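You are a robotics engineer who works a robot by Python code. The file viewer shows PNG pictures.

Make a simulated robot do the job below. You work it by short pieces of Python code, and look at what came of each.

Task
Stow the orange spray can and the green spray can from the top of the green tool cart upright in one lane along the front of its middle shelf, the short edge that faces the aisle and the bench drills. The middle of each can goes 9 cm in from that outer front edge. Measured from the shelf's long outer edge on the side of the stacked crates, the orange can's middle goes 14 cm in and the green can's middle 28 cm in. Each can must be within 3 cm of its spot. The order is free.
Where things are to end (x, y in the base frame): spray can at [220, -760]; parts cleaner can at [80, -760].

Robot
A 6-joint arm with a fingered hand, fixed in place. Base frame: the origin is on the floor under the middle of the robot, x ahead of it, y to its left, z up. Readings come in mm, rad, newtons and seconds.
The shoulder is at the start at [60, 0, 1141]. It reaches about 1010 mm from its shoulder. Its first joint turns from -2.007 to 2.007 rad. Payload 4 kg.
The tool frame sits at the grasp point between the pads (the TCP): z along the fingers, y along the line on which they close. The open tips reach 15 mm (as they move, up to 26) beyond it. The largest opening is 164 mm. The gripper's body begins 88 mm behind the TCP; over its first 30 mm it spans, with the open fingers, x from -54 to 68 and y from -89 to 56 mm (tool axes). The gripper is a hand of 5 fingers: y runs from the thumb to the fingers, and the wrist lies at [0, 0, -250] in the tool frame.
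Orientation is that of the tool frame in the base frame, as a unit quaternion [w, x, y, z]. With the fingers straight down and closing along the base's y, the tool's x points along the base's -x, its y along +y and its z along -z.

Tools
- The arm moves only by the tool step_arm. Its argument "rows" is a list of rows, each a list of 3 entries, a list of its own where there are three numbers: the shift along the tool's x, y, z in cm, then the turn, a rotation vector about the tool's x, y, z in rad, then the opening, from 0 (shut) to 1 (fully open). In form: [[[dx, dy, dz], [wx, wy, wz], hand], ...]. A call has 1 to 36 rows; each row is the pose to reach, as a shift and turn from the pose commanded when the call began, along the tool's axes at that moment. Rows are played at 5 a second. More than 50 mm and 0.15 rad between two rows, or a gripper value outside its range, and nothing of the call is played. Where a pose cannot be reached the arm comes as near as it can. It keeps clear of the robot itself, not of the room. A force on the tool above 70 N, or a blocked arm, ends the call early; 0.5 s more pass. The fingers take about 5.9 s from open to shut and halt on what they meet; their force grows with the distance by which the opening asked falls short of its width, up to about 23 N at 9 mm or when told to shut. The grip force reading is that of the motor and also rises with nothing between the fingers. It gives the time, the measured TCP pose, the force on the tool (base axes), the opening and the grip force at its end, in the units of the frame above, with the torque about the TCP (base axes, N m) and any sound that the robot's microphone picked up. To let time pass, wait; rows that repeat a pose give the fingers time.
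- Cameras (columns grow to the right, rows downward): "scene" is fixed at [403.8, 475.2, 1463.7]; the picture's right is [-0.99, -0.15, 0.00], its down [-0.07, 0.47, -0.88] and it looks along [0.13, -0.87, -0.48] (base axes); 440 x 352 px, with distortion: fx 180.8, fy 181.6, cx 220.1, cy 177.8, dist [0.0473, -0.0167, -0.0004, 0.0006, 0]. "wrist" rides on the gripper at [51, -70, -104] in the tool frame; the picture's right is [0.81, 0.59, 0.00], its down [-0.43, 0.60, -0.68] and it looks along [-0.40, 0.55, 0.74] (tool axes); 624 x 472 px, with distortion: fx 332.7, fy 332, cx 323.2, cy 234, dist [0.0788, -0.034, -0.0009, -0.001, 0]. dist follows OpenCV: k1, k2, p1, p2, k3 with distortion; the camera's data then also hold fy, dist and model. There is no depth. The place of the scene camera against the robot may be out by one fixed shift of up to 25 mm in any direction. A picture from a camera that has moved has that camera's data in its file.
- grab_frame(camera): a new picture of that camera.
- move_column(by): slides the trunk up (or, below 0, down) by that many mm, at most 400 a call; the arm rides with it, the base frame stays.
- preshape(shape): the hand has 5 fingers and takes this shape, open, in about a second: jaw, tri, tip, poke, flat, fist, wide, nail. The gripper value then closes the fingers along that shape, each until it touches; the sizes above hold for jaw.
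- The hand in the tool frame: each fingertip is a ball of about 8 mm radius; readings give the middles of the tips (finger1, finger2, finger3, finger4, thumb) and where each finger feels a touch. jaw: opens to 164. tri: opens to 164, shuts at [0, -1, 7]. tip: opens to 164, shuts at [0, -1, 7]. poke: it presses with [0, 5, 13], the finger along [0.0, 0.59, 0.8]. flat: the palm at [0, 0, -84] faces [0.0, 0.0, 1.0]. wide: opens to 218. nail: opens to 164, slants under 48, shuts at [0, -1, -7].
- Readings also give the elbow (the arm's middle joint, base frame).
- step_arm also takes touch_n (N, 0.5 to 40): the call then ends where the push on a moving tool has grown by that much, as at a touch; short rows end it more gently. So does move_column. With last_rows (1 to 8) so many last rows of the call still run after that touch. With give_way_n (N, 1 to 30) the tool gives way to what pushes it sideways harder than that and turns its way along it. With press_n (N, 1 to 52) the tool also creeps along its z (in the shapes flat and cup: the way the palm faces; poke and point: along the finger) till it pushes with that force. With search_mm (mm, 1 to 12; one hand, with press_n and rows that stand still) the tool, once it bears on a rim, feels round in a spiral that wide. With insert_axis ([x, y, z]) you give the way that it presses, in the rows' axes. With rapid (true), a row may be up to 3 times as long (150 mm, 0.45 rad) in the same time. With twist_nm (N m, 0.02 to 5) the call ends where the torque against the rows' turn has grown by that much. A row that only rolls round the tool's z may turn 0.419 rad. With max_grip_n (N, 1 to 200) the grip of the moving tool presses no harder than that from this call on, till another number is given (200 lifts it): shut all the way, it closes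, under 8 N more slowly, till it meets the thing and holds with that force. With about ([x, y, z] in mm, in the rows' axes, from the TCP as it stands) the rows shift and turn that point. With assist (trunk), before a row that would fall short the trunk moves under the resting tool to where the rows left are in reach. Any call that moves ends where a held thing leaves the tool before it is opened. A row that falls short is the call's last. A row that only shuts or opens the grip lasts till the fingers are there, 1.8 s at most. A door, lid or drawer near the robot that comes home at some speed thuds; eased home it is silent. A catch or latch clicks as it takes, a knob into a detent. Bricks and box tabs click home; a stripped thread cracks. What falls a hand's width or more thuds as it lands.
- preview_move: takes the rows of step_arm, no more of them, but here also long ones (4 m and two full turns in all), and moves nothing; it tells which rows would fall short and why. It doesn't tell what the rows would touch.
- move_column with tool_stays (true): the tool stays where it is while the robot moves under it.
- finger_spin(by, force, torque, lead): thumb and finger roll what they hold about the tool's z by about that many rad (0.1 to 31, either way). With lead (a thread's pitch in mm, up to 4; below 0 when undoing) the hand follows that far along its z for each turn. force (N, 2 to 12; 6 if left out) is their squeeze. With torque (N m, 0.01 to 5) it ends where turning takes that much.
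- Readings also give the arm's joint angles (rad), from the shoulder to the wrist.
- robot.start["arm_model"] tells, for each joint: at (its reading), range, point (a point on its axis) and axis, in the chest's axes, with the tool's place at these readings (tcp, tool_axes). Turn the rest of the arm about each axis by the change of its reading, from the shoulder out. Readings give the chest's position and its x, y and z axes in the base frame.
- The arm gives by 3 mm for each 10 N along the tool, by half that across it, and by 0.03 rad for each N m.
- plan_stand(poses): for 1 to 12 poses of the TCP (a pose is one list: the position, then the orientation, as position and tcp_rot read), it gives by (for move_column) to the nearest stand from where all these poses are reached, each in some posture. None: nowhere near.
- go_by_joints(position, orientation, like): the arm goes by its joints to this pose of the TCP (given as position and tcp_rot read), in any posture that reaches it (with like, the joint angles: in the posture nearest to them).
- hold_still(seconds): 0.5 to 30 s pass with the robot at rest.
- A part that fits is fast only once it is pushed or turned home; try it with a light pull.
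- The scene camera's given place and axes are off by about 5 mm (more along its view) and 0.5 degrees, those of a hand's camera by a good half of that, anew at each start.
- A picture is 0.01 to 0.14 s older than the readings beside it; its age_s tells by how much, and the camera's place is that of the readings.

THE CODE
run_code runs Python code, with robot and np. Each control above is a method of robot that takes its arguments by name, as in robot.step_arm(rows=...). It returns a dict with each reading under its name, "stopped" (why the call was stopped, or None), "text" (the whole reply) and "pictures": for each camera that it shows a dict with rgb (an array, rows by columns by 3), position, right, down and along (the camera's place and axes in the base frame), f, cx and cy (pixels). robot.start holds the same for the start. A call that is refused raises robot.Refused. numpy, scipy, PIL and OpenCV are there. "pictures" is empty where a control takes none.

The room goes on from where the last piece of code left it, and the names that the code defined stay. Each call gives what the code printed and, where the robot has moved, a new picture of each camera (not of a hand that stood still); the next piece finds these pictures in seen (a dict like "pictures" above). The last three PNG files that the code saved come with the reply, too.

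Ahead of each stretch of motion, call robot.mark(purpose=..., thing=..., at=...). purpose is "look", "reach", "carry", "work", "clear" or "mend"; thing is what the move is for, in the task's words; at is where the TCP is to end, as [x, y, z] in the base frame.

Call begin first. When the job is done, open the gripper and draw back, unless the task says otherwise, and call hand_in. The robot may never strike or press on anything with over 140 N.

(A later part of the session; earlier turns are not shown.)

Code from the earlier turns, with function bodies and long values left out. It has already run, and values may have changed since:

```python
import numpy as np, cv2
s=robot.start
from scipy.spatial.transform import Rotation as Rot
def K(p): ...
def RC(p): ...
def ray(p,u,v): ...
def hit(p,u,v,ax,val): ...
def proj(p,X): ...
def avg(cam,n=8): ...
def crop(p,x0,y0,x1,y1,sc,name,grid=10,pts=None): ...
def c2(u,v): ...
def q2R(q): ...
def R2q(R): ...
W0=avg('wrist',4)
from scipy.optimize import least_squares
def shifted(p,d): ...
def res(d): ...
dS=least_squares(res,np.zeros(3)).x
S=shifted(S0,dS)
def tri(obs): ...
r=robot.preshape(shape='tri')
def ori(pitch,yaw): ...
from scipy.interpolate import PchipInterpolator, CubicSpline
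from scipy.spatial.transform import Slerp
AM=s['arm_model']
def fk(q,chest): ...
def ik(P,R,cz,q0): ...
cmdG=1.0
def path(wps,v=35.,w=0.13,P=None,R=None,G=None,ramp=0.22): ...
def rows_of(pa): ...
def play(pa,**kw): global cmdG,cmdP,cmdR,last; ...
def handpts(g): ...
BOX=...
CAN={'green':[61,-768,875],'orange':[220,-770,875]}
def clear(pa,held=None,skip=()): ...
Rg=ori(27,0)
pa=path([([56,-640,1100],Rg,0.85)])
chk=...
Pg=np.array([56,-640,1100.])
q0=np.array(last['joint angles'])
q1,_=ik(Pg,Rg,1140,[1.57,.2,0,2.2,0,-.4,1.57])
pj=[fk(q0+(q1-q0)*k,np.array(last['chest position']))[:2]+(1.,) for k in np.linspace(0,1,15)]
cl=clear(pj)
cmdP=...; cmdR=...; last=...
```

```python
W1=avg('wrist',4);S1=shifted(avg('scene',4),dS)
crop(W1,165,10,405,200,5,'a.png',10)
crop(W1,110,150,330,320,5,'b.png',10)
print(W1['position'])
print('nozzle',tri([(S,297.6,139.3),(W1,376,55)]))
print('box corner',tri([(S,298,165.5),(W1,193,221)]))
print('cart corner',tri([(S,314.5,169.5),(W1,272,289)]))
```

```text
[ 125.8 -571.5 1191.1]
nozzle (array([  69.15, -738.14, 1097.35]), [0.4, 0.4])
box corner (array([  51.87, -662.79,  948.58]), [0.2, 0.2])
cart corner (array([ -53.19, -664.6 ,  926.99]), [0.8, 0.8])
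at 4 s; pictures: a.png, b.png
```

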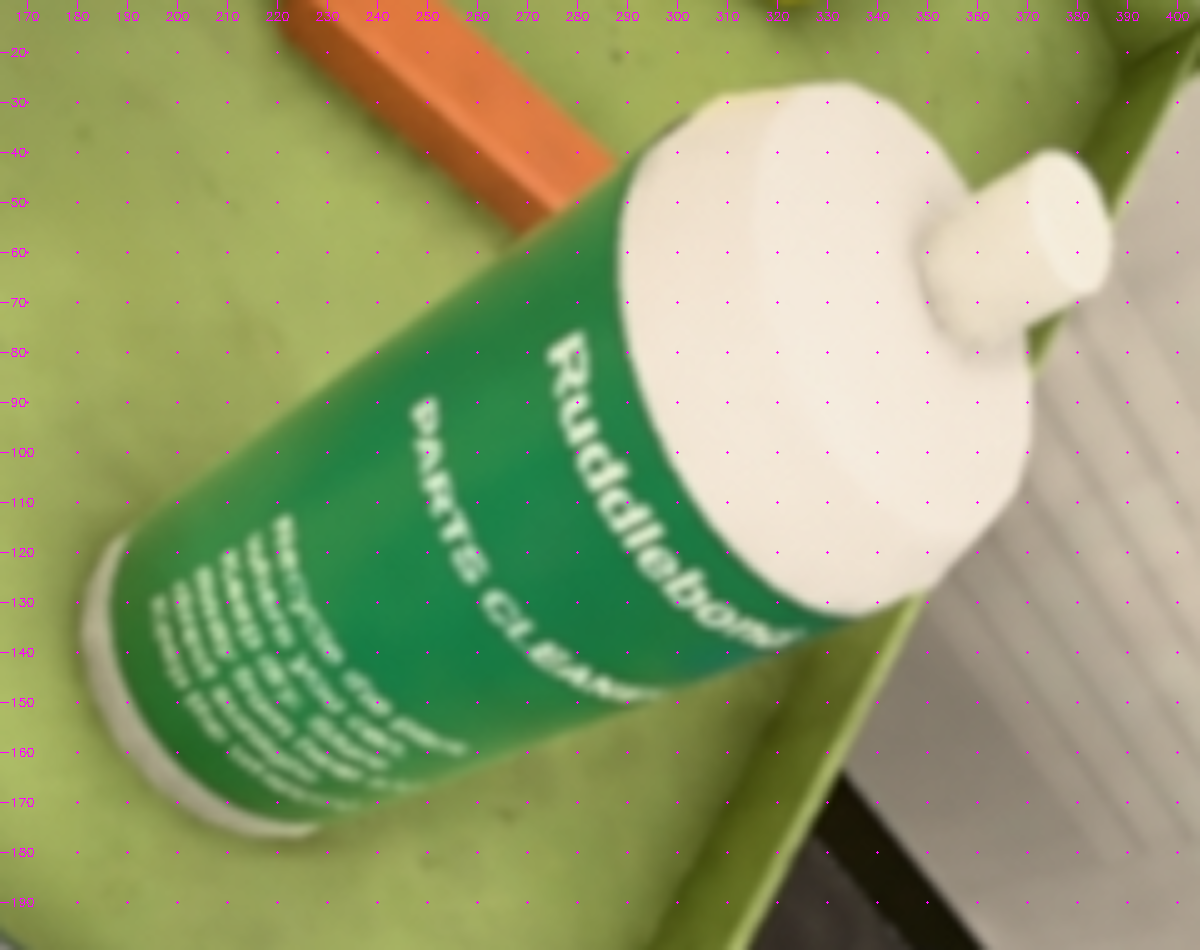

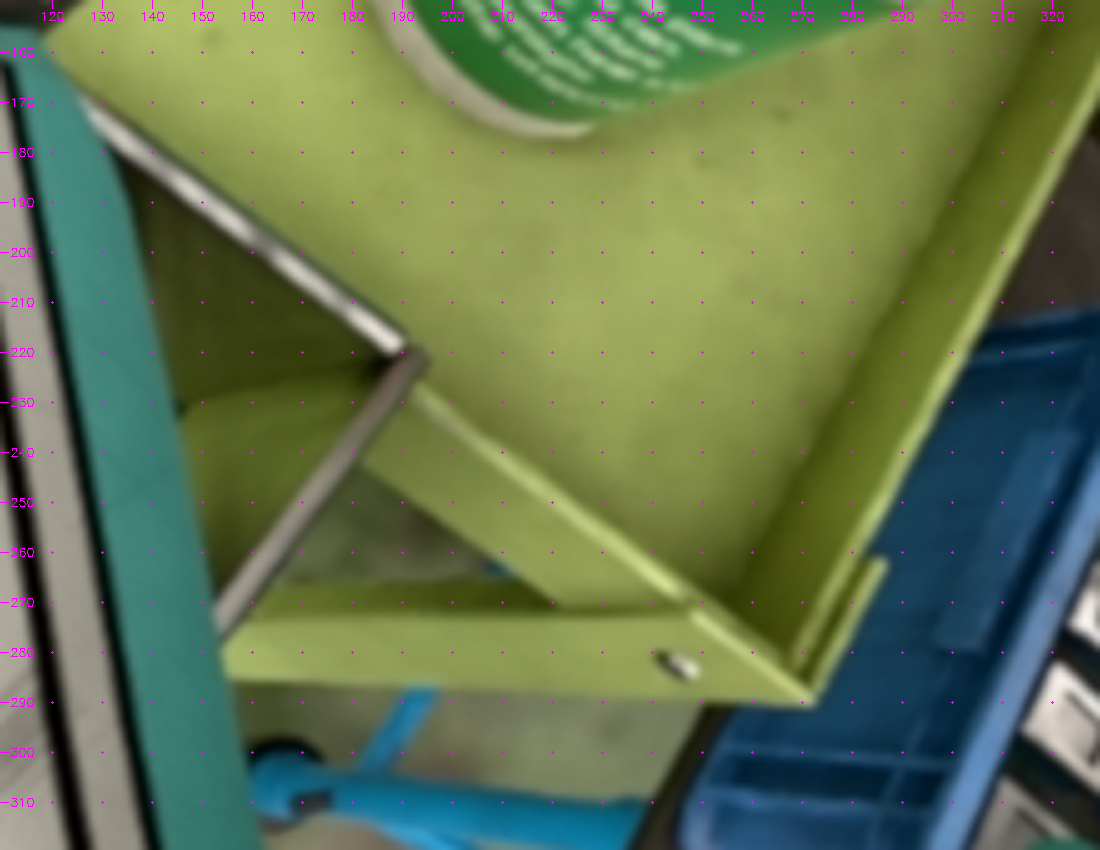

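```python
def tang(p,u,v,c):
    o,d=ray(p,u,v);n=np.array([-d[1],d[0]]);n/=np.linalg.norm(n);return abs(n@(np.array(c[:2])-o[:2]))
sil=[(W1,200,109),(W1,240,78.5),(W1,280,47.5),(W1,240,171),(W1,280,155.5),(W1,320,140),(W0,0,18),(W0,15,14)]
o=least_squares(lambda x:[tang(p,u,v,x)-x[2] for p,u,v in sil],[61,-768,33]);g=o.x;print(g,o.fun)
def zc(p,u,v,c,rad):
    o,d=ray(p,u,v);e=o[:2]-np.array(c[:2]);a=d[:2]@d[:2];b=e@d[:2];disc=b*b-a*(e@e-rad*rad);t=(-b-np.sqrt(max(disc,0)))/a;return (o+t*d)
print('bottom',zc(W1,192,161,g,g[2]),'label top',zc(W1,298,100,g,g[2]),'shoulder',zc(W1,325,90,g,g[2]),'nozzle base',zc(W1,351,66,g,8),'nozzle top',zc(W1,378.5,54,g,0))
print('scene nozzle',zc(S,297.6,139.3,g,0),'label top',zc(S,296,147.8,g,g[2]))
for u,v in [(272,290),(286,262),(230,255),(205,259),(185,244)]: print((u,v),hit(W1,u,v,1,-667),hit(W1,u,v,2,923))
print('side rim',hit(W1,310,202,2,923),hit(W1,395,33,2,923))
xs=hit(W1,309,202,2,923)[0]
print('floor',hit(W1,283,213,0,xs),hit(W1,300,181,0,xs),hit(W1,262,258,0,xs))
```

```text
[  58.81 -766.81   33.22] [-1.13  0.13  1.01  0.37 -0.09 -0.27 -0.27  0.26]
bottom [  65.14 -734.2   883.98] label top [  69.37 -735.31 1038.62] shoulder [  67.31 -734.69 1060.96] nozzle base [  63.55 -760.37 1067.11] nozzle top [  59.59 -767.08 1082.69]
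scene nozzle [  61.11 -767.41 1089.1 ] label top [  68.18 -734.94 1041.82]
(272, 290) [ -60.74 -667.    918.1 ] [ -57.39 -665.29  923.  ]
(286, 262) [ -12.22 -667.    988.84] [ -57.15 -698.09  923.  ]
(230, 255) [   1.48 -667.    925.85] [   0.15 -668.03  923.  ]
(205, 259) [  -2.33 -667.    874.04] [  17.46 -652.25  923.  ]
(185, 244) [  23.16 -667.    876.81] [  38.24 -652.96  923.  ]
side rim [ -49.42 -774.16  923.  ] [  -46.87 -1128.6    923.  ]
floor [ -48.22 -763.13  883.65] [ -48.22 -816.51  881.93] [ -48.22 -698.19  891.56]
at 4 s; pictures: none, as the robot has not moved
```

```python
CAN={'green':[59,-767,884],'orange':[220,-770,884]}
BOX['top']=([-56,-1300,872],[360,-667,884]);BOX['mid']=([-56,-1300,545],[360,-667,555])
import inspect
def clear(pa,held=None,skip=()):
    best={}
    for p,R,g in pa:
        hp=handpts(max(g,.47));X=p+np.array([h[0] for h in hp])@R.T;rad=np.array([h[1] for h in hp],float);nm=[h[2] for h in hp]
        if held is not None: X=np.vstack([X,p+held@R.T]);rad=np.r_[rad,np.zeros(len(held))];nm+=['can']*len(held)
        D={k:np.linalg.norm(np.maximum(np.maximum(np.array(a)-X,X-np.array(b)),0),axis=1)-rad for k,(a,b) in BOX.items()}
        for k,c in CAN.items():
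            rr=np.hypot(X[:,0]-c[0],X[:,1]-c[1]);z=X[:,2]-c[2]
            D[k]=np.min([np.hypot(np.maximum(rr-a,0),np.maximum(np.maximum(z-h,-z),0)) for a,h in((33,177),(22,184),(9,201))],0)-rad
        for k,d in D.items():
            i=d.argmin()
            if k not in skip and d[i]<best.get(k,(80,))[0]: best[k]=(round(float(d[i]),1),nm[i],np.round(p).tolist())
    return best
def go(pa,purpose,thing,held=None,skip=(),minc=8,**kw):
    cl=clear(pa,held,skip);pv=robot.preview_move(rows=rows_of(pa))['text'];print(len(pa),'rows',cl);print(pv.split('\n')[0])
    if min([v[0] for v in cl.values()]+[80])<minc or 'would fall short' in pv: print('NOT PLAYED');return
    robot.mark(purpose=purpose,thing=thing,at=[float(a) for a in pa[-1][0]]);return play(pa,**kw)
pa=path([([61,-748,1080],Rg,1.),([62.5,-778,1003],Rg,1.)],v=25)
go(pa,'reach','green spray can')
```

```text
11 rows {'box': (18.0, 'f4', [62.0, -778.0, 1003.0]), 'orange': (27.4, 'f5', [62.0, -761.0, 1064.0]), 'toplip': (25.4, 'f4', [62.0, -778.0, 1003.0]), 'green': (9.2, 'f2', [62.0, -778.0, 1003.0]), 'top': (15.9, 'f4', [62.0, -778.0, 1003.0]), 'postR': (51.5, 'f3', [62.0, -778.0, 1003.0])}
every row is in reach
t: 7.8
position: [61.8, -778.0, 1003.1]
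tcp_rot: [-0.368, -0.603, 0.604, -0.369]
force: [-0.4, 0.4, -0.3]
ft_torque: [0.0, -0.01, 0.01]
finger_gap: 163.9
gripper_force: 0.0
shape: tri
fingertips: [[113.1, -36.4, -11.1], [52.4, 73.0, 6.7], [-53.1, 73.6, 7.9], [-113.1, -36.3, -11.2], [0.3, -89.5, 6.5]]
joint angles: [1.567, 0.681, 0.0, 1.719, 0.002, -0.36, 1.571]
elbow: [61.1, -250.9, 1391.9]
joints allow a turn about the tool's z of: [1.396, -4.538]
trunk travel left (down, up): [-669.0, 321.0]
chest position: [-0.9, -1.1, 1140.3]
chest axes: [[1.0, 0.0, 0.0003], [0.0, 1.0, 0.0015], [-0.0003, -0.0015, 1.0]]
cmd [  62.5 -778.  1003. ] rot err [ 0.18 -0.11 -0.03]
at 8 s; pictures: scene, wrist
```

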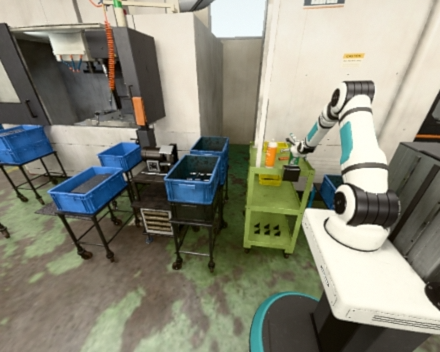

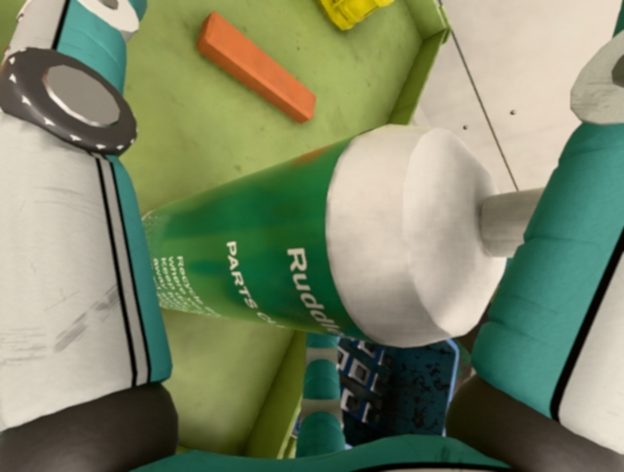

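```python
W2=avg('wrist',3)
def ring(c,z,rad,n=36): return np.array([[c[0]+rad*np.cos(a),c[1]+rad*np.sin(a),z] for a in np.linspace(0,2*np.pi,n,endpoint=False)])
sil2=[(W2,180,198),(W2,250,173),(W2,320,149),(W2,180,311),(W2,250,322),(W2,300,330)]
o=least_squares(lambda x:[tang(p,u,v,x)-x[2] for p,u,v in sil+sil2],[61,-768,33]);g=o.x;print(g,o.fun)
print('label top',zc(W2,327,240,g,g[2]),'nozzle base',zc(W2,480,225,g,8))
crop(W2,130,100,560,380,3,'a.png',20,pts=np.vstack([ring(g,z,g[2]) for z in (884,1039,1061)]))
```

```text
[  58.78 -767.66   33.61] [-1.64 -0.38  0.51  0.36 -0.1  -0.29  0.14  0.66  0.22  0.6   0.34  0.34 -0.22 -0.55]
label top [  85.52 -747.3  1040.96] nozzle base [  65.85 -763.93 1067.88]
at 8 s; pictures: a.png
```

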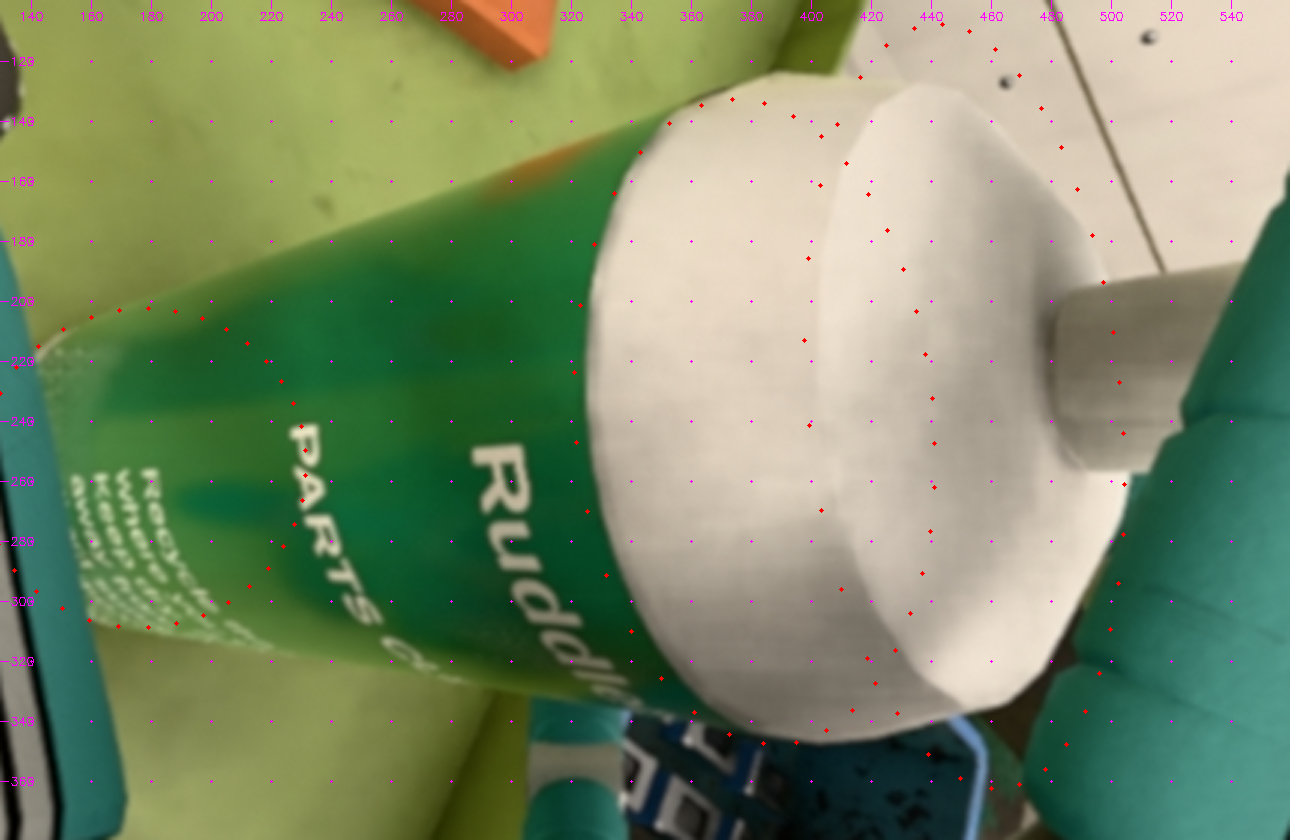

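```python
robot.mark(purpose='reach',thing='green spray can',at=cmdP.tolist())
play([(cmdP,cmdR,0.)]*3)
```

```text
t: 13.7
position: [61.7, -779.0, 1003.6]
tcp_rot: [0.368, 0.605, -0.602, 0.368]
force: [-0.5, -1.3, 2.6]
mean force: [-0.19, -0.25, 0.37]
ft_torque: [0.12, 0.14, 0.03]
finger_gap: 54.9
gripper_force: 22.9
shape: tri
fingertips: [[97.6, -31.7, 1.1], [15.4, 22.8, 4.9], [-25.1, 38.8, 5.3], [-97.1, -31.1, 0.8], [0.1, -25.0, 4.4]]
touch: [-, [13.6, 19.8, 0.5], [-25.5, 33.7, 4.5], -, [-1.3, -20.8, 2.1]]
joint angles: [1.567, 0.681, 0.0, 1.717, 0.005, -0.354, 1.564]
elbow: [61.1, -250.9, 1391.9]
joints allow a turn about the tool's z of: [1.396, -4.538]
trunk travel left (down, up): [-669.0, 321.0]
chest position: [-1.1, -0.9, 1140.3]
chest axes: [[1.0, -0.0001, 0.0005], [0.0001, 1.0, 0.0013], [-0.0005, -0.0013, 1.0]]
cmd [  62.5 -778.  1003. ] rot err [0.25 0.13 0.21]
at 14 s; pictures: scene, wrist
```

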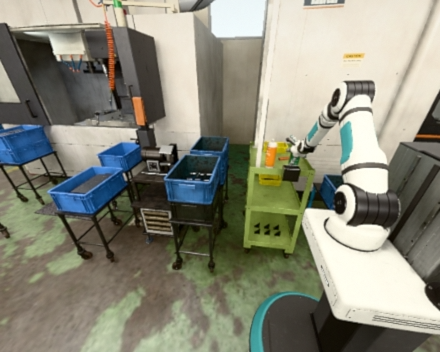

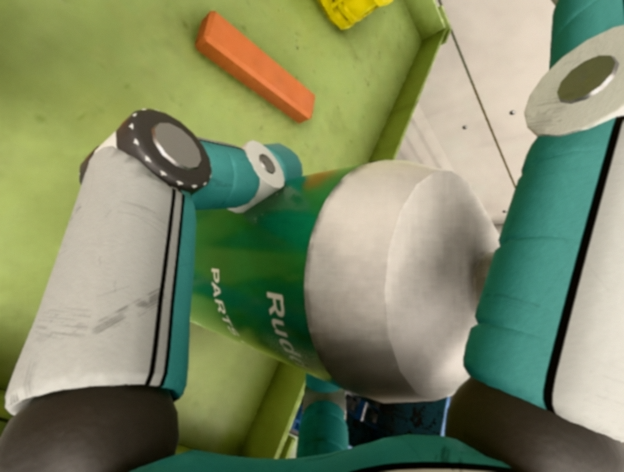

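```python
W3=avg('wrist',3);S3=shifted(avg('scene',4),dS)
crop(W3,170,130,520,430,4,'a.png',20)
crop(S3,255,120,325,190,14,'b.png',5)
```

```text
at 14 s; pictures: a.png, b.png
```

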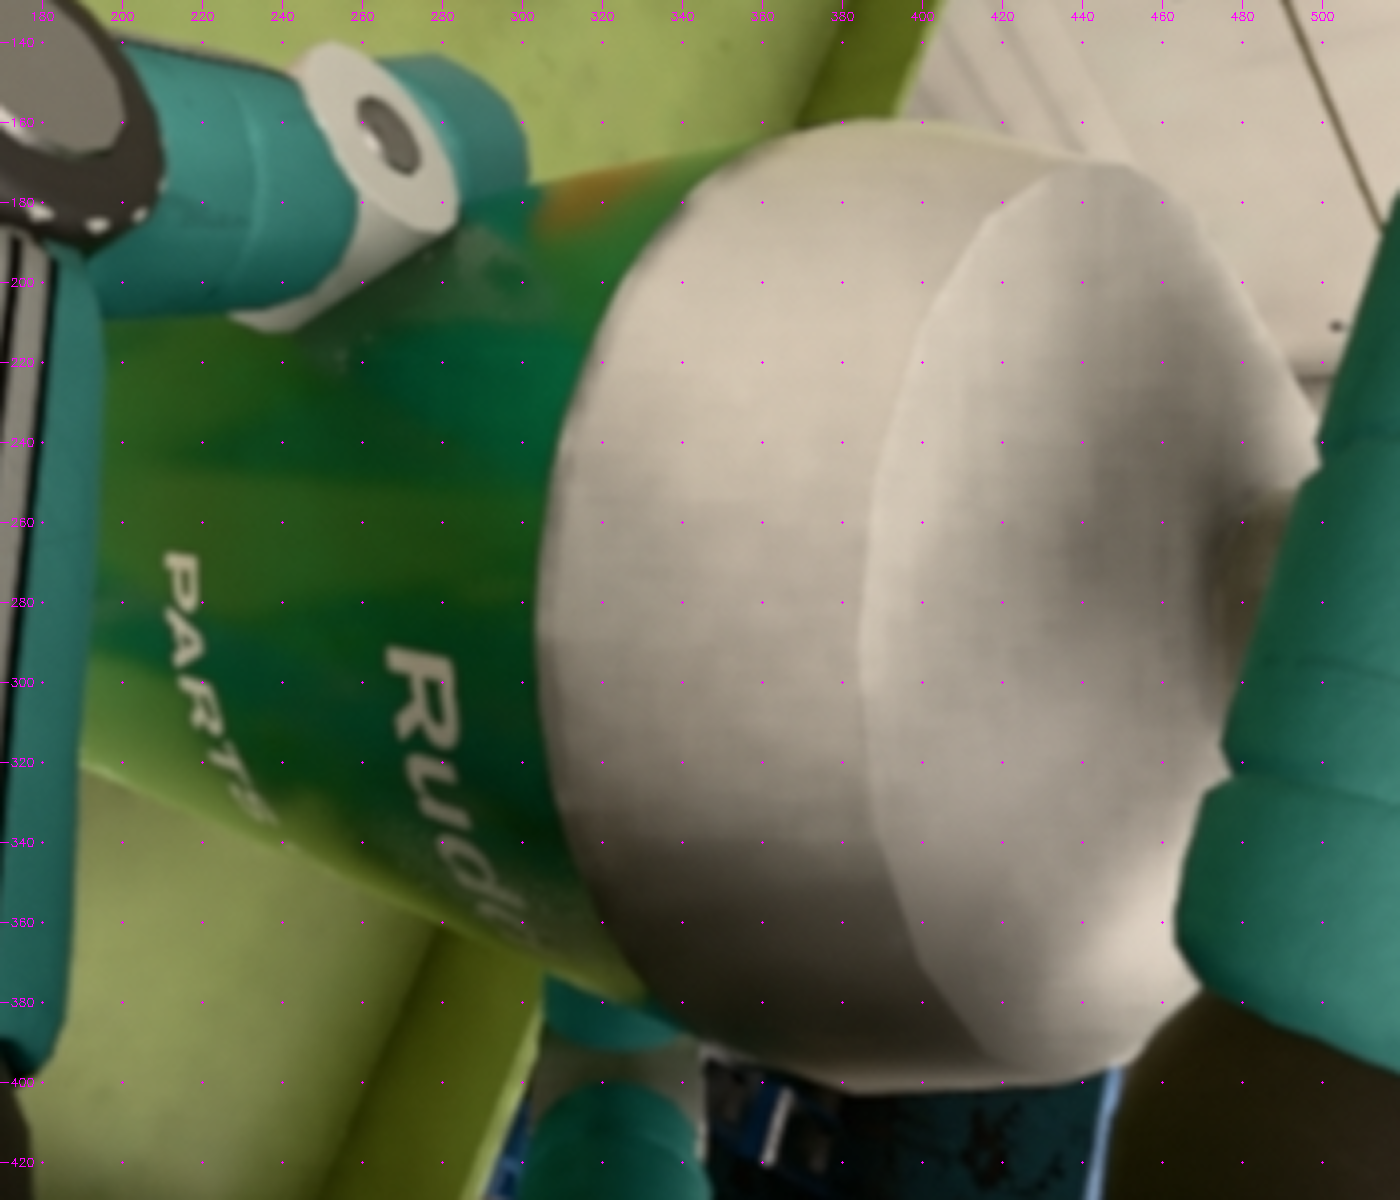

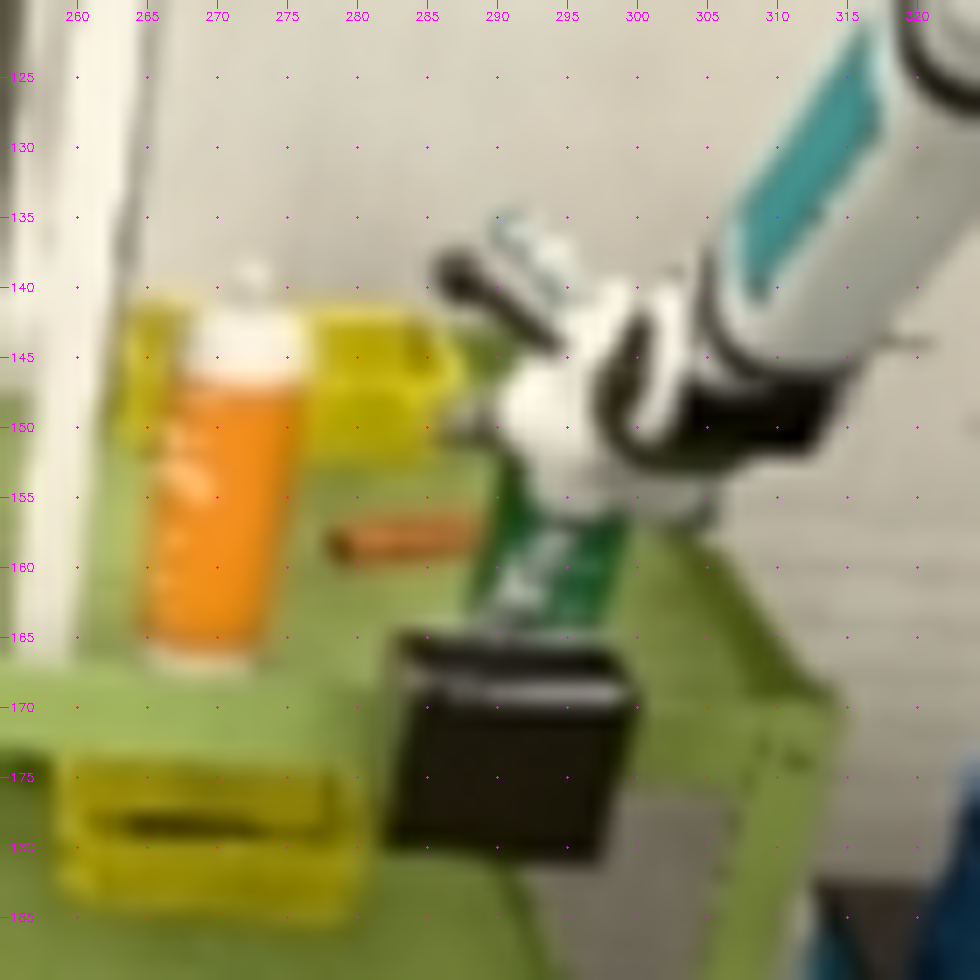

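```python
def fitcan(p,silp,ringp,c0,rad=33.4,a0=(0,0)):
    # c = middle of the label's top ring, a = axis
    def f(x):
        c=x[:3];a=np.array([x[3],x[4],1.]);a/=np.linalg.norm(a);r=[]
        for u,v in silp:
            o,d=ray(p,u,v);n=np.cross(d,a);n/=np.linalg.norm(n);r.append(abs(n@(c-o))-rad)
        for u,v in ringp:
            o,d=ray(p,u,v);X=o+d*((c-o)@a)/(d@a);r.append((np.linalg.norm(X-c)-rad)*.7)
        return r
    o=least_squares(f,list(c0)+list(a0),x_scale=[1,1,1,.01,.01]);a=np.array([o.x[3],o.x[4],1.]);return o.x[:3],a/np.linalg.norm(a),o.fun
c2_,a2_,e=fitcan(W2,[(u,v) for _,u,v in sil2],[(345,147),(333,172),(326,210),(327,250),(337,290),(356,325)],[59,-767,1040]);print(c2_,np.degrees(a2_[:2]),e)
c3,a3,e=fitcan(W3,[(305,175),(325,170.5),(345,166.5),(192,320.5),(230,338),(270,356),(310,374)],[(341,180),(322,207),(309,243),(304,285),(309,332),(322,365)],[59,-757,1040]);print(c3,np.degrees(a3[:2]),e,'foot',c3-156*a3)
f2=[(226,242),(288,249),(305,248),(246,301)];f3=[(211,268),(267,291),(283,293),(237,333)]
for a,b in zip(f2,f3):
    X=zc(W2,*a,g,g[2]);o_,d_=ray(W3,*b);e_=o_-c3;dp=d_-a3*(d_@a3);ep=e_-a3*(e_@a3);A=dp@dp;B=ep@dp;t=(-B-np.sqrt(max(B*B-A*(ep@ep-33.4**2),0)))/A;print(X,o_+t*d_-X)
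```

```text
[  59.42 -768.15 1040.25] [-0.19 -0.61] [-0.05  0.16 -0.2  -0.03  0.03 -0.    0.19  0.03 -0.09 -0.02 -0.04  0.06]
[  59.31 -752.93 1042.96] [0.1  5.18] [-0.06  0.06  0.02 -0.06  0.11  0.03 -0.1  -0.06  0.01  0.02 -0.02  0.02  0.02] foot [  59.04 -767.05  887.6 ]
[  86.9  -749.25  993.5 ] [-0.16 10.93  1.07]
[  84.57 -746.11 1025.96] [-0.01 13.57  0.26]
[  84.54 -746.06 1032.85] [ 0.26 13.89  0.25]
[  69.97 -735.97  995.5 ] [-1.38 11.15  2.63]
at 14 s; pictures: none, as the robot has not moved
```

```python
def inhand(c,a):
    P=np.array(last['position']);R=q2R(last['tcp_rot']);return R.T@(c-P),R.T@a
def heldpts(ct,at,Lb=156):
    e1=np.cross(at,[0,1,0]);e1/=np.linalg.norm(e1);e2=np.cross(at,e1)
    return np.array([ct+at*(h-Lb)+rr*(np.cos(t)*e1+np.sin(t)*e2) for h,rr in((0,33.4),(0,15),(20,33.4),(40,33.4),(70,33.4),(100,33.4),(130,33.4),(161,33.4),(177,29),(200,8)) for t in np.linspace(0,6.283,16,endpoint=False)])
ct,at=inhand(c3,a3);print(ct,at);CAN.pop('green')
pa=path([([62.5,-779,1050],ori(30.5,0),0.),([64,-755,1098],ori(32.5,0),0.)],v=20)
go(pa,'carry','green spray can',held=heldpts(ct,at),skip=('top',))
```

```text
[ 23.05   2.39 -41.2 ] [ 0.84  0.   -0.54]
7 rows {'toplip': (28.0, 'f4', [62.0, -778.0, 1009.0]), 'postR': (65.5, 'can', [62.0, -779.0, 1045.0]), 'box': (21.4, 'f4', [62.0, -778.0, 1009.0]), 'orange': (64.8, 'cam', [62.0, -778.0, 1009.0])}
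every row is in reach
t: 15.3
position: [64.6, -757.2, 1096.6]
tcp_rot: [0.342, 0.62, -0.616, 0.343]
force: [-0.5, 0.5, 0.7]
ft_torque: [0.04, 0.02, 0.0]
finger_gap: 15.5
gripper_force: 0.0
shape: tri
fingertips: [[92.5, -30.6, 3.9], [6.0, 8.5, 1.6], [-8.6, 11.7, -0.4], [-92.0, -29.8, 3.8], [-0.1, -1.2, 0.1]]
joint angles: [1.562, 0.471, 0.0, 1.733, 0.056, -0.075, 1.515]
elbow: [59.6, -192.9, 1437.1]
joints allow a turn about the tool's z of: [1.745, -4.712]
trunk travel left (down, up): [-669.0, 321.0]
chest position: [-0.6, -1.0, 1139.5]
chest axes: [[1.0, 0.0, 0.0004], [0.0, 1.0, 0.0008], [-0.0004, -0.0008, 1.0]]
stopped in row 7: the held thing left the tool; the commanded pose is now the measured one
cmd [  64.6 -757.2 1096.6] rot err [-0.49  0.08  0.32]
at 16 s; pictures: scene, wrist
```

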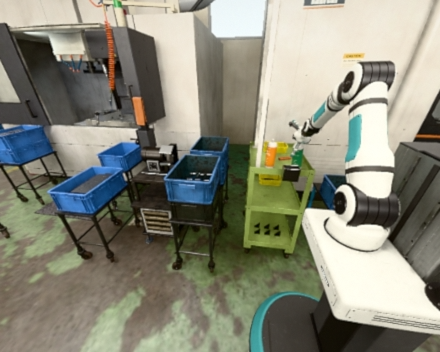

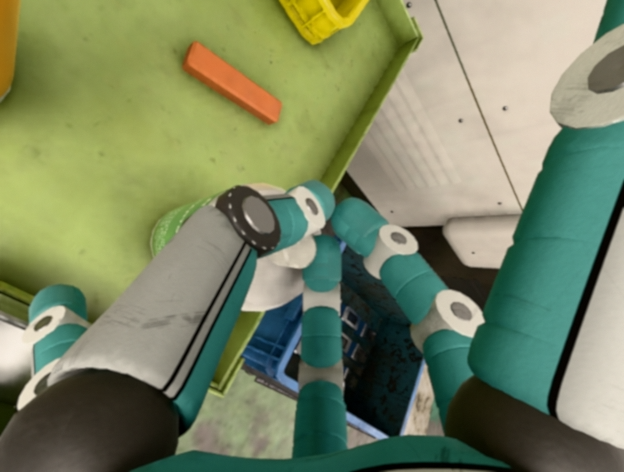

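```python
W4=avg('wrist',3);S4=shifted(avg('scene',4),dS)
crop(W4,130,160,370,330,5,'a.png',10,pts=np.vstack([ring(g,884,33.4),ring(g,1040,33.4),ring(g,1083,8,12)]))
crop(S4,255,110,325,190,12,'b.png',5)
```

```text
at 16 s; pictures: a.png, b.png
```

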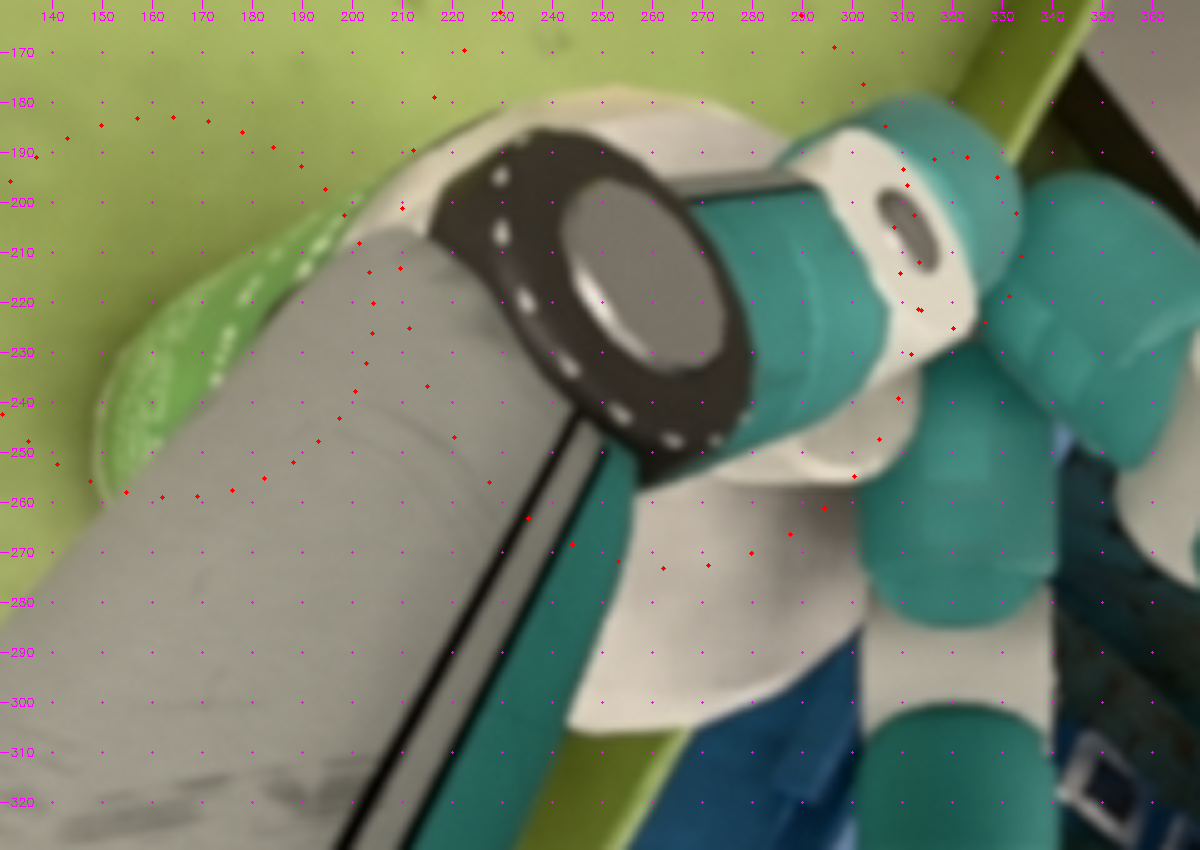

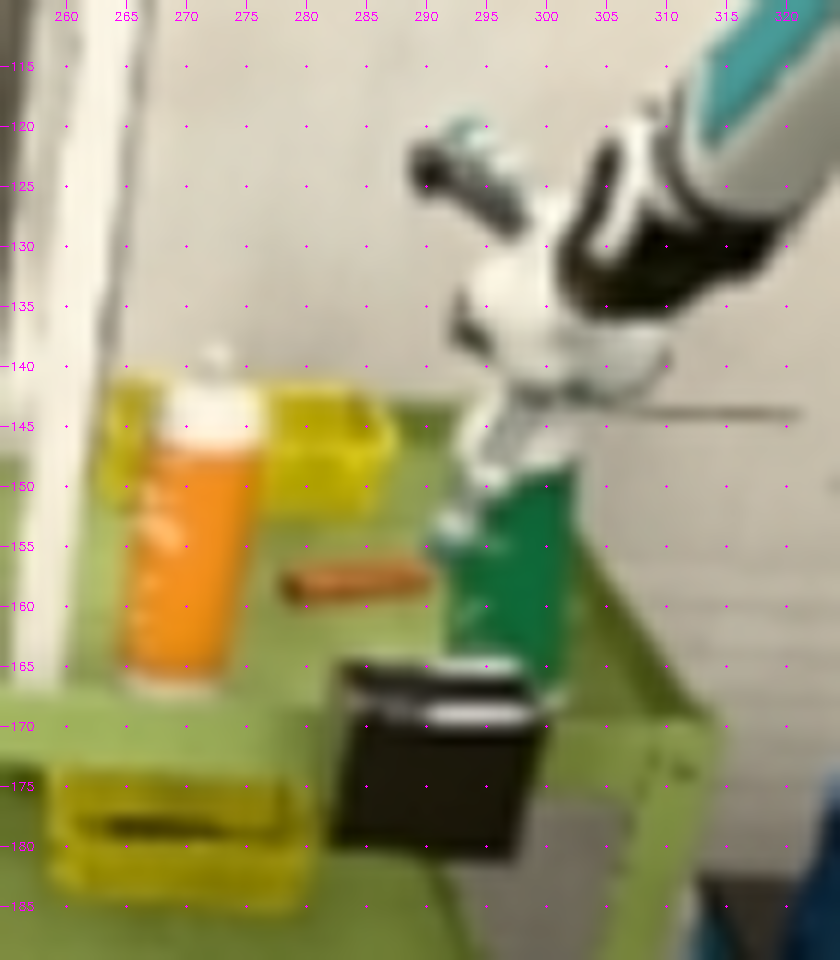

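```python
print('foot',[hit(W4,u,v,2,884)[:2] for u,v in [(152,231),(148,245),(150,260)]])
print('nozzle',hit(W4,300,240,2,1083))
c,a,e=fitcan(W4,[(165,219),(185,206.5),(205,194)],[(222,185),(208,194),(200,204),(182,224)],[50,-755,1040]);print(c,np.degrees(a[:2]),e,c-156*a)
import time;time.sleep(1.5)
rr=robot.grab_frame(camera='wrist');W5=rr['pictures']['wrist'];print(rr['text'])
crop(W5,130,160,370,330,5,'a.png',10)
S5=shifted(avg('scene',2),dS);crop(S5,255,110,325,190,12,'b.png',5)
```

```text
foot [array([  62.89, -753.54]), array([  58.22, -742.16]), array([  49.32, -732.82])]
nozzle [  60.35 -748.27 1083.  ]
[ 103.93 -684.82 1199.68] [ -8.99 -44.63] [-0. -0. -0.  0.  0.  0. -0.] [ 128.41 -563.3  1104.97]
taken
at 16 s; pictures: a.png, b.png
```

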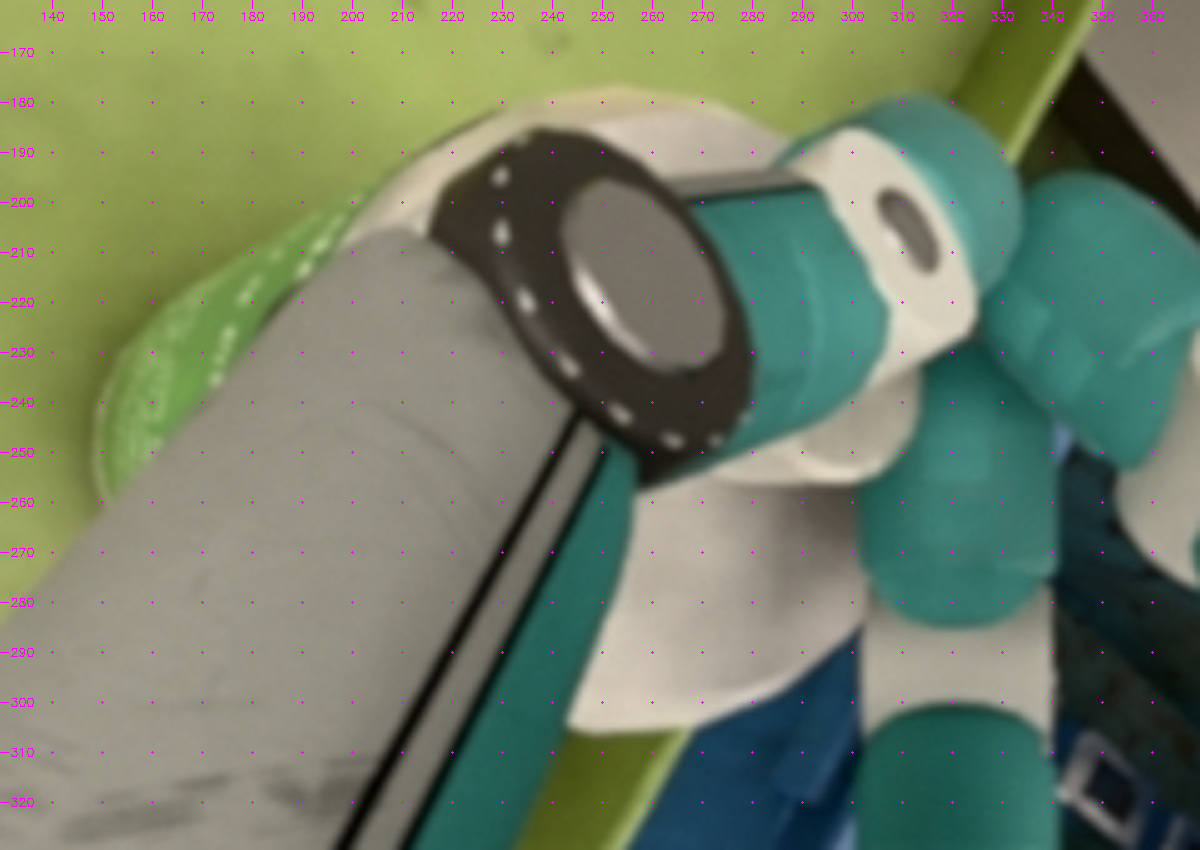

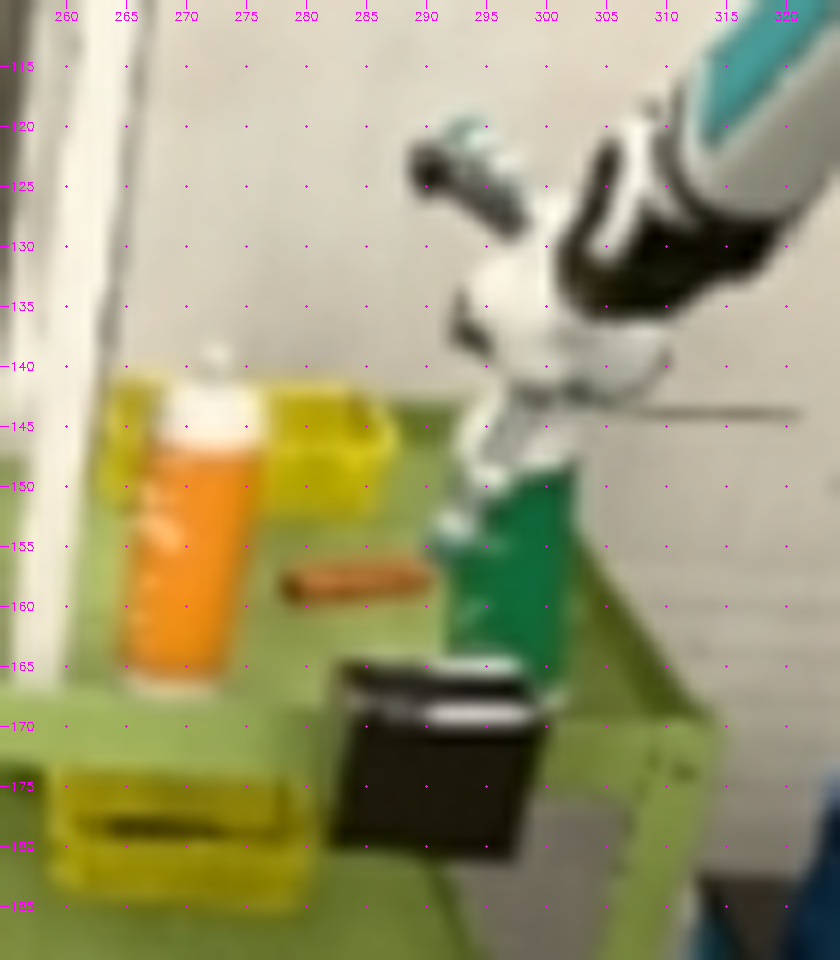

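```python
def f(x):
    a=np.array([x[2],x[3],1.]);a/=np.linalg.norm(a);b=np.array([x[0],x[1],x[4]]);r=[(x[4]-(884+33*np.hypot(*a[:2])))/3]
    for p,u,v,w in [(W4,165,219,1),(W4,185,206.5,1),(W4,205,194,1),(S4,291.3,163,.3),(S4,291.7,159,.3),(S4,302.6,150,.3),(S4,301.2,165,.3)]:
        o,d=ray(p,u,v);n=np.cross(d,a);n/=np.linalg.norm(n);r.append(w*(abs(n@(b-o))-33.4))
    for u,v,h,rad,w in [(222,185,156,33.4,1),(208,194,156,33.4,1),(200,204,156,33.4,1),(152,231,0,33,1),(148,245,0,33,1),(150,260,0,33,1),(250,306.5,161,33.4,1),(250,177,161,33.4,1),(313.5,238,200,8,1),(298,255.5,200,8,1)]:
        o,d=ray(W4,u,v);c=b+a*h;X=o+d*((c-o)@a)/(d@a);r.append(w*(np.linalg.norm(X-c)-rad))
    return r
o=least_squares(f,[30,-760,.1,.05,888],x_scale=[1,1,.01,.01,1]);x=o.x;a=np.array([x[2],x[3],1.]);a/=np.linalg.norm(a);b=np.array([x[0],x[1],x[4]])
print(b,np.degrees(a[:2]),o.fun,'nozzle top',b+200*a)
print(np.array(last['position'])+np.array(last['fingertips'])@q2R(last['tcp_rot']).T)
```

```text
[  30.11 -758.64  889.35] [9.84 3.33] [-0.21 -0.69 -0.12  0.22  0.42 -0.18 -0.37 -1.44 -0.21  0.15 -0.07  0.54 -0.04 -0.34 -0.09 -0.44  0.05 -0.15] nozzle top [  64.46 -747.01 1086.04]
[[  95.61 -809.36 1172.92]
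 [  56.13 -761.78 1100.85]
 [  52.86 -752.37 1089.54]
 [  94.02 -711.49 1016.53]
 [  65.8  -757.23 1096.46]]
at 16 s; pictures: none, as the robot has not moved
```

```python
def handpts(g):
    out=[]
    for i,a in enumerate(np.radians([-18,54,126,198,270])):
        e=np.array([np.cos(a),np.sin(a),0]);b=46*e+[0,0,-98]
        if i in(0,3): t=(95+24*g)*e+[0,0,5.5-16.5*g**1.2];k=(b+t)/2
        else: t=(8+82*g)*e+[0,0,7];k=(40+28*g**.6)*e+[0,0,-45]
        out+=[(b+(k-b)*u,10,'f%d'%(i+1)) for u in np.linspace(0,1,8)]+[(k+(t-k)*u,10-2*u,'f%d'%(i+1)) for u in np.linspace(0,1,8)]
    for a in np.linspace(0,6.28,16,endpoint=False):
        for z,rr in((-92,52),(-115,52),(-140,45),(-180,42),(-220,45),(-260,50)): out.append((np.array([rr*np.cos(a),rr*np.sin(a),z]),4,'body'))
    out.append((np.array([51,-70,-108.]),22,'cam'));return out
def joints(pa):
    q=np.array(last['joint angles']);Q=[]
    for p,R,_ in pa: q,_c=ik(p,R,last['chest position'][2],q);Q.append(q)
    return np.array(Q)
def grasp(c,R,H=126,off=(0,4.,4.)): return np.array([c[0],c[1],c[2]+H])-R@np.array(off)*[1,1,0]
CAN['green']=[29.7,-758.8,884]
Rg2=ori(20,-20);G=grasp(CAN['green'],Rg2);print(G,clear([(G,Rg2,.8)]),clear([(G,Rg2,.47)]))
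A=G+[6,17,105]
p1=path([([31,-764,1095],cmdR,0.)],v=8)
p2=path([([35,-748,1117],ori(26,-4),.8),(A,Rg2,.8)],v=6,w=.045,P=p1[-1][0],R=cmdR,G=.3)
print(joints(p1+p2)[::2]);print(clear(p2[5:]))
go(p1+p2,'mend','green spray can',skip=('green',))
```

```text
[  34.74 -756.64 1010.  ] {'top': (18.4, 'f4', [35.0, -757.0, 1010.0]), 'toplip': (27.4, 'f4', [35.0, -757.0, 1010.0]), 'postR': (41.9, 'f3', [35.0, -757.0, 1010.0]), 'box': (14.9, 'f4', [35.0, -757.0, 1010.0]), 'orange': (65.4, 'cam', [35.0, -757.0, 1010.0]), 'green': (10.4, 'f2', [35.0, -757.0, 1010.0])} {'top': (23.4, 'f4', [35.0, -757.0, 1010.0]), 'toplip': (32.4, 'f4', [35.0, -757.0, 1010.0]), 'postR': (60.9, 'f3', [35.0, -757.0, 1010.0]), 'box': (17.9, 'f4', [35.0, -757.0, 1010.0]), 'orange': (65.4, 'cam', [35.0, -757.0, 1010.0]), 'green': (-6.7, 'f3', [35.0, -757.0, 1010.0])}
[[ 1.57  0.48  0.    1.72 -0.03 -0.07  1.6 ]
 [ 1.59  0.49  0.    1.71 -0.34 -0.07  1.89]
 [ 1.62  0.49  0.    1.7  -0.62 -0.08  2.16]
 [ 1.62  0.49  0.    1.7  -0.62 -0.08  2.16]
 [ 1.62  0.48  0.    1.73 -0.32 -0.1   1.87]
 [ 1.6   0.45  0.    1.77  0.02 -0.14  1.55]
 [ 1.58  0.43  0.    1.81  0.32 -0.23  1.29]
 [ 1.54  0.43  0.    1.83  0.63 -0.32  1.05]
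 [ 1.5   0.44  0.    1.84  0.81 -0.42  0.93]
 [ 1.46  0.46  0.    1.83  0.93 -0.51  0.87]
 [ 1.45  0.47  0.    1.83  0.96 -0.54  0.86]]
{'box': (67.8, 'f4', [38.0, -742.0, 1117.0]), 'green': (18.8, 'f3', [34.0, -750.0, 1116.0])}
21 rows {'box': (61.4, 'f4', [62.0, -758.0, 1096.0]), 'orange': (76.8, 'f5', [62.0, -758.0, 1096.0])}
every row is in reach
t: 20.8
position: [40.6, -738.6, 1115.0]
tcp_rot: [-0.47, -0.47, 0.671, -0.329]
force: [-0.1, 0.3, -0.1]
ft_torque: [-0.01, -0.02, 0.02]
finger_gap: 126.8
gripper_force: 0.0
shape: tri
fingertips: [[113.1, -36.8, -11.3], [43.7, 59.0, 6.8], [-42.9, 59.0, 7.2], [-113.3, -36.9, -10.7], [-0.1, -73.2, 7.7]]
joint angles: [1.452, 0.461, 0.0, 1.833, 0.955, -0.545, 0.862]
elbow: [81.3, -190.2, 1436.6]
joints allow a turn about the tool's z of: [2.094, -3.84]
trunk travel left (down, up): [-669.0, 321.0]
chest position: [-0.4, -1.4, 1139.5]
chest axes: [[1.0, 0.0, 0.0002], [0.0, 1.0, 0.0012], [-0.0002, -0.0012, 1.0]]
cmd [  40.74 -739.64 1115.  ] rot err [-0.    0.02  0.01]
at 21 s; pictures: scene, wrist
```

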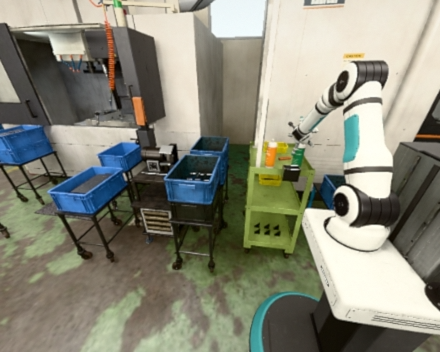

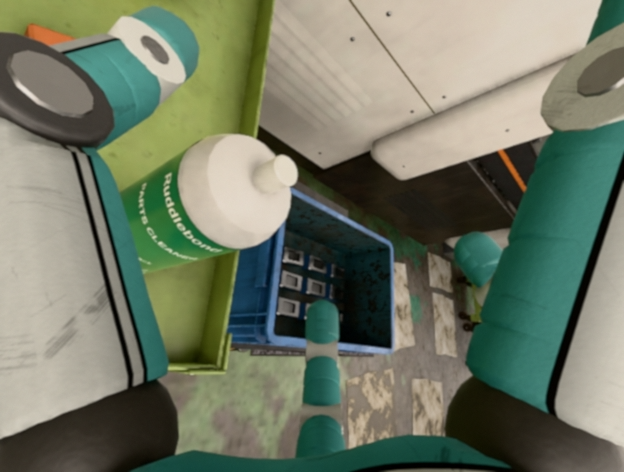

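```python
W6=avg('wrist',3)
c=hit(W6,285,170,2,1084);print(c)
crop(W6,110,120,320,290,5,'a.png',10,pts=np.vstack([ring(c,1040.5,33.4),ring(c,1084,8,12)]))
```

```text
[  40.09 -773.67 1084.  ]
at 21 s; pictures: a.png
```

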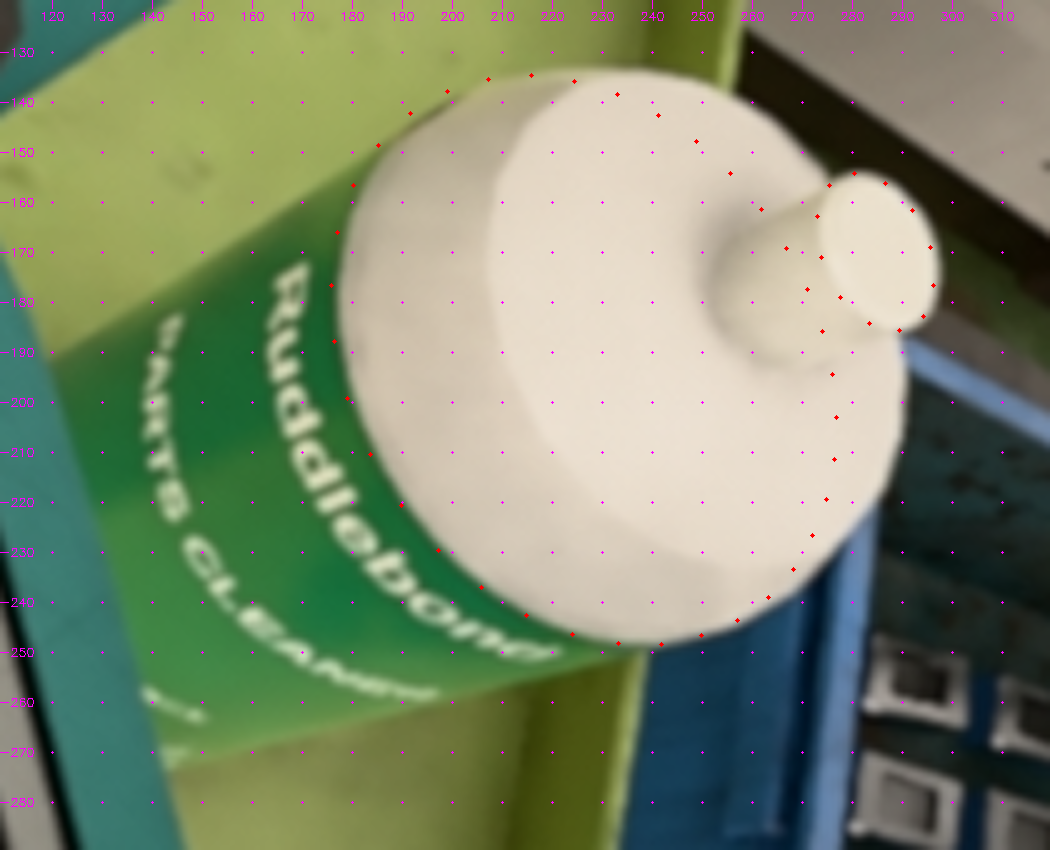

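```python
c,a,e=fitcan(W6,[(122,190),(145,175),(172,157.5),(148,273),(180,265),(215,255.5)],[(186,150),(178,170),(179,195),(186,214),(199,231),(218,244.5)],[40,-774,1040]);print(c,np.degrees(a[:2]),e)
CAN['green']=[40,-774,884]
G=grasp(CAN['green'],Rg2,H=124,off=(0,4,5));print(G)
pa=path([(G+[2,6,60],Rg2,.8),(G,Rg2,.8)],v=20)
go(pa,'mend','green spray can')
W7=avg('wrist',3)
crop(W7,110,60,540,380,3,'a.png',20,pts=np.vstack([ring(CAN['green'],1040.5,33.4),ring(CAN['green'],1084,8,12)]))
```

```text
[  38.24 -774.5  1037.44] [-0.01 -0.86] [-0.05  0.04  0.03 -0.02  0.13 -0.2   0.12 -0.16 -0.14  0.06  0.05  0.16]
[  45.37 -770.95 1008.  ]
8 rows {'box': (25.1, 'f4', [45.0, -771.0, 1008.0]), 'green': (10.3, 'f2', [46.0, -771.0, 1013.0]), 'orange': (49.2, 'cam', [45.0, -771.0, 1008.0]), 'toplip': (37.4, 'f4', [45.0, -771.0, 1008.0]), 'top': (16.4, 'f4', [45.0, -771.0, 1008.0]), 'postR': (49.2, 'f3', [45.0, -771.0, 1008.0])}
every row is in reach
t: 23.0
position: [46.8, -770.7, 1006.4]
tcp_rot: [-0.47, -0.47, 0.671, -0.329]
force: [-0.3, 0.1, 0.3]
ft_torque: [-0.04, -0.01, 0.04]
finger_gap: 130.4
gripper_force: 0.0
shape: tri
fingertips: [[113.1, -36.8, -11.3], [43.7, 59.0, 6.8], [-42.9, 59.0, 7.2], [-113.3, -36.9, -10.7], [-0.1, -73.2, 7.7]]
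joint angles: [1.45, 0.726, 0.0, 1.719, 0.785, -0.644, 1.068]
elbow: [93.8, -259.2, 1378.6]
joints allow a turn about the tool's z of: [1.92, -4.014]
trunk travel left (down, up): [-669.0, 321.0]
chest position: [0.0, -1.2, 1139.1]
chest axes: [[1.0, 0.0, 0.0001], [0.0, 1.0, 0.0015], [-0.0001, -0.0015, 1.0]]
cmd [  45.37 -770.95 1008.  ] rot err [-0.    0.02  0.01]
at 23 s; pictures: scene, wrist, a.png
```

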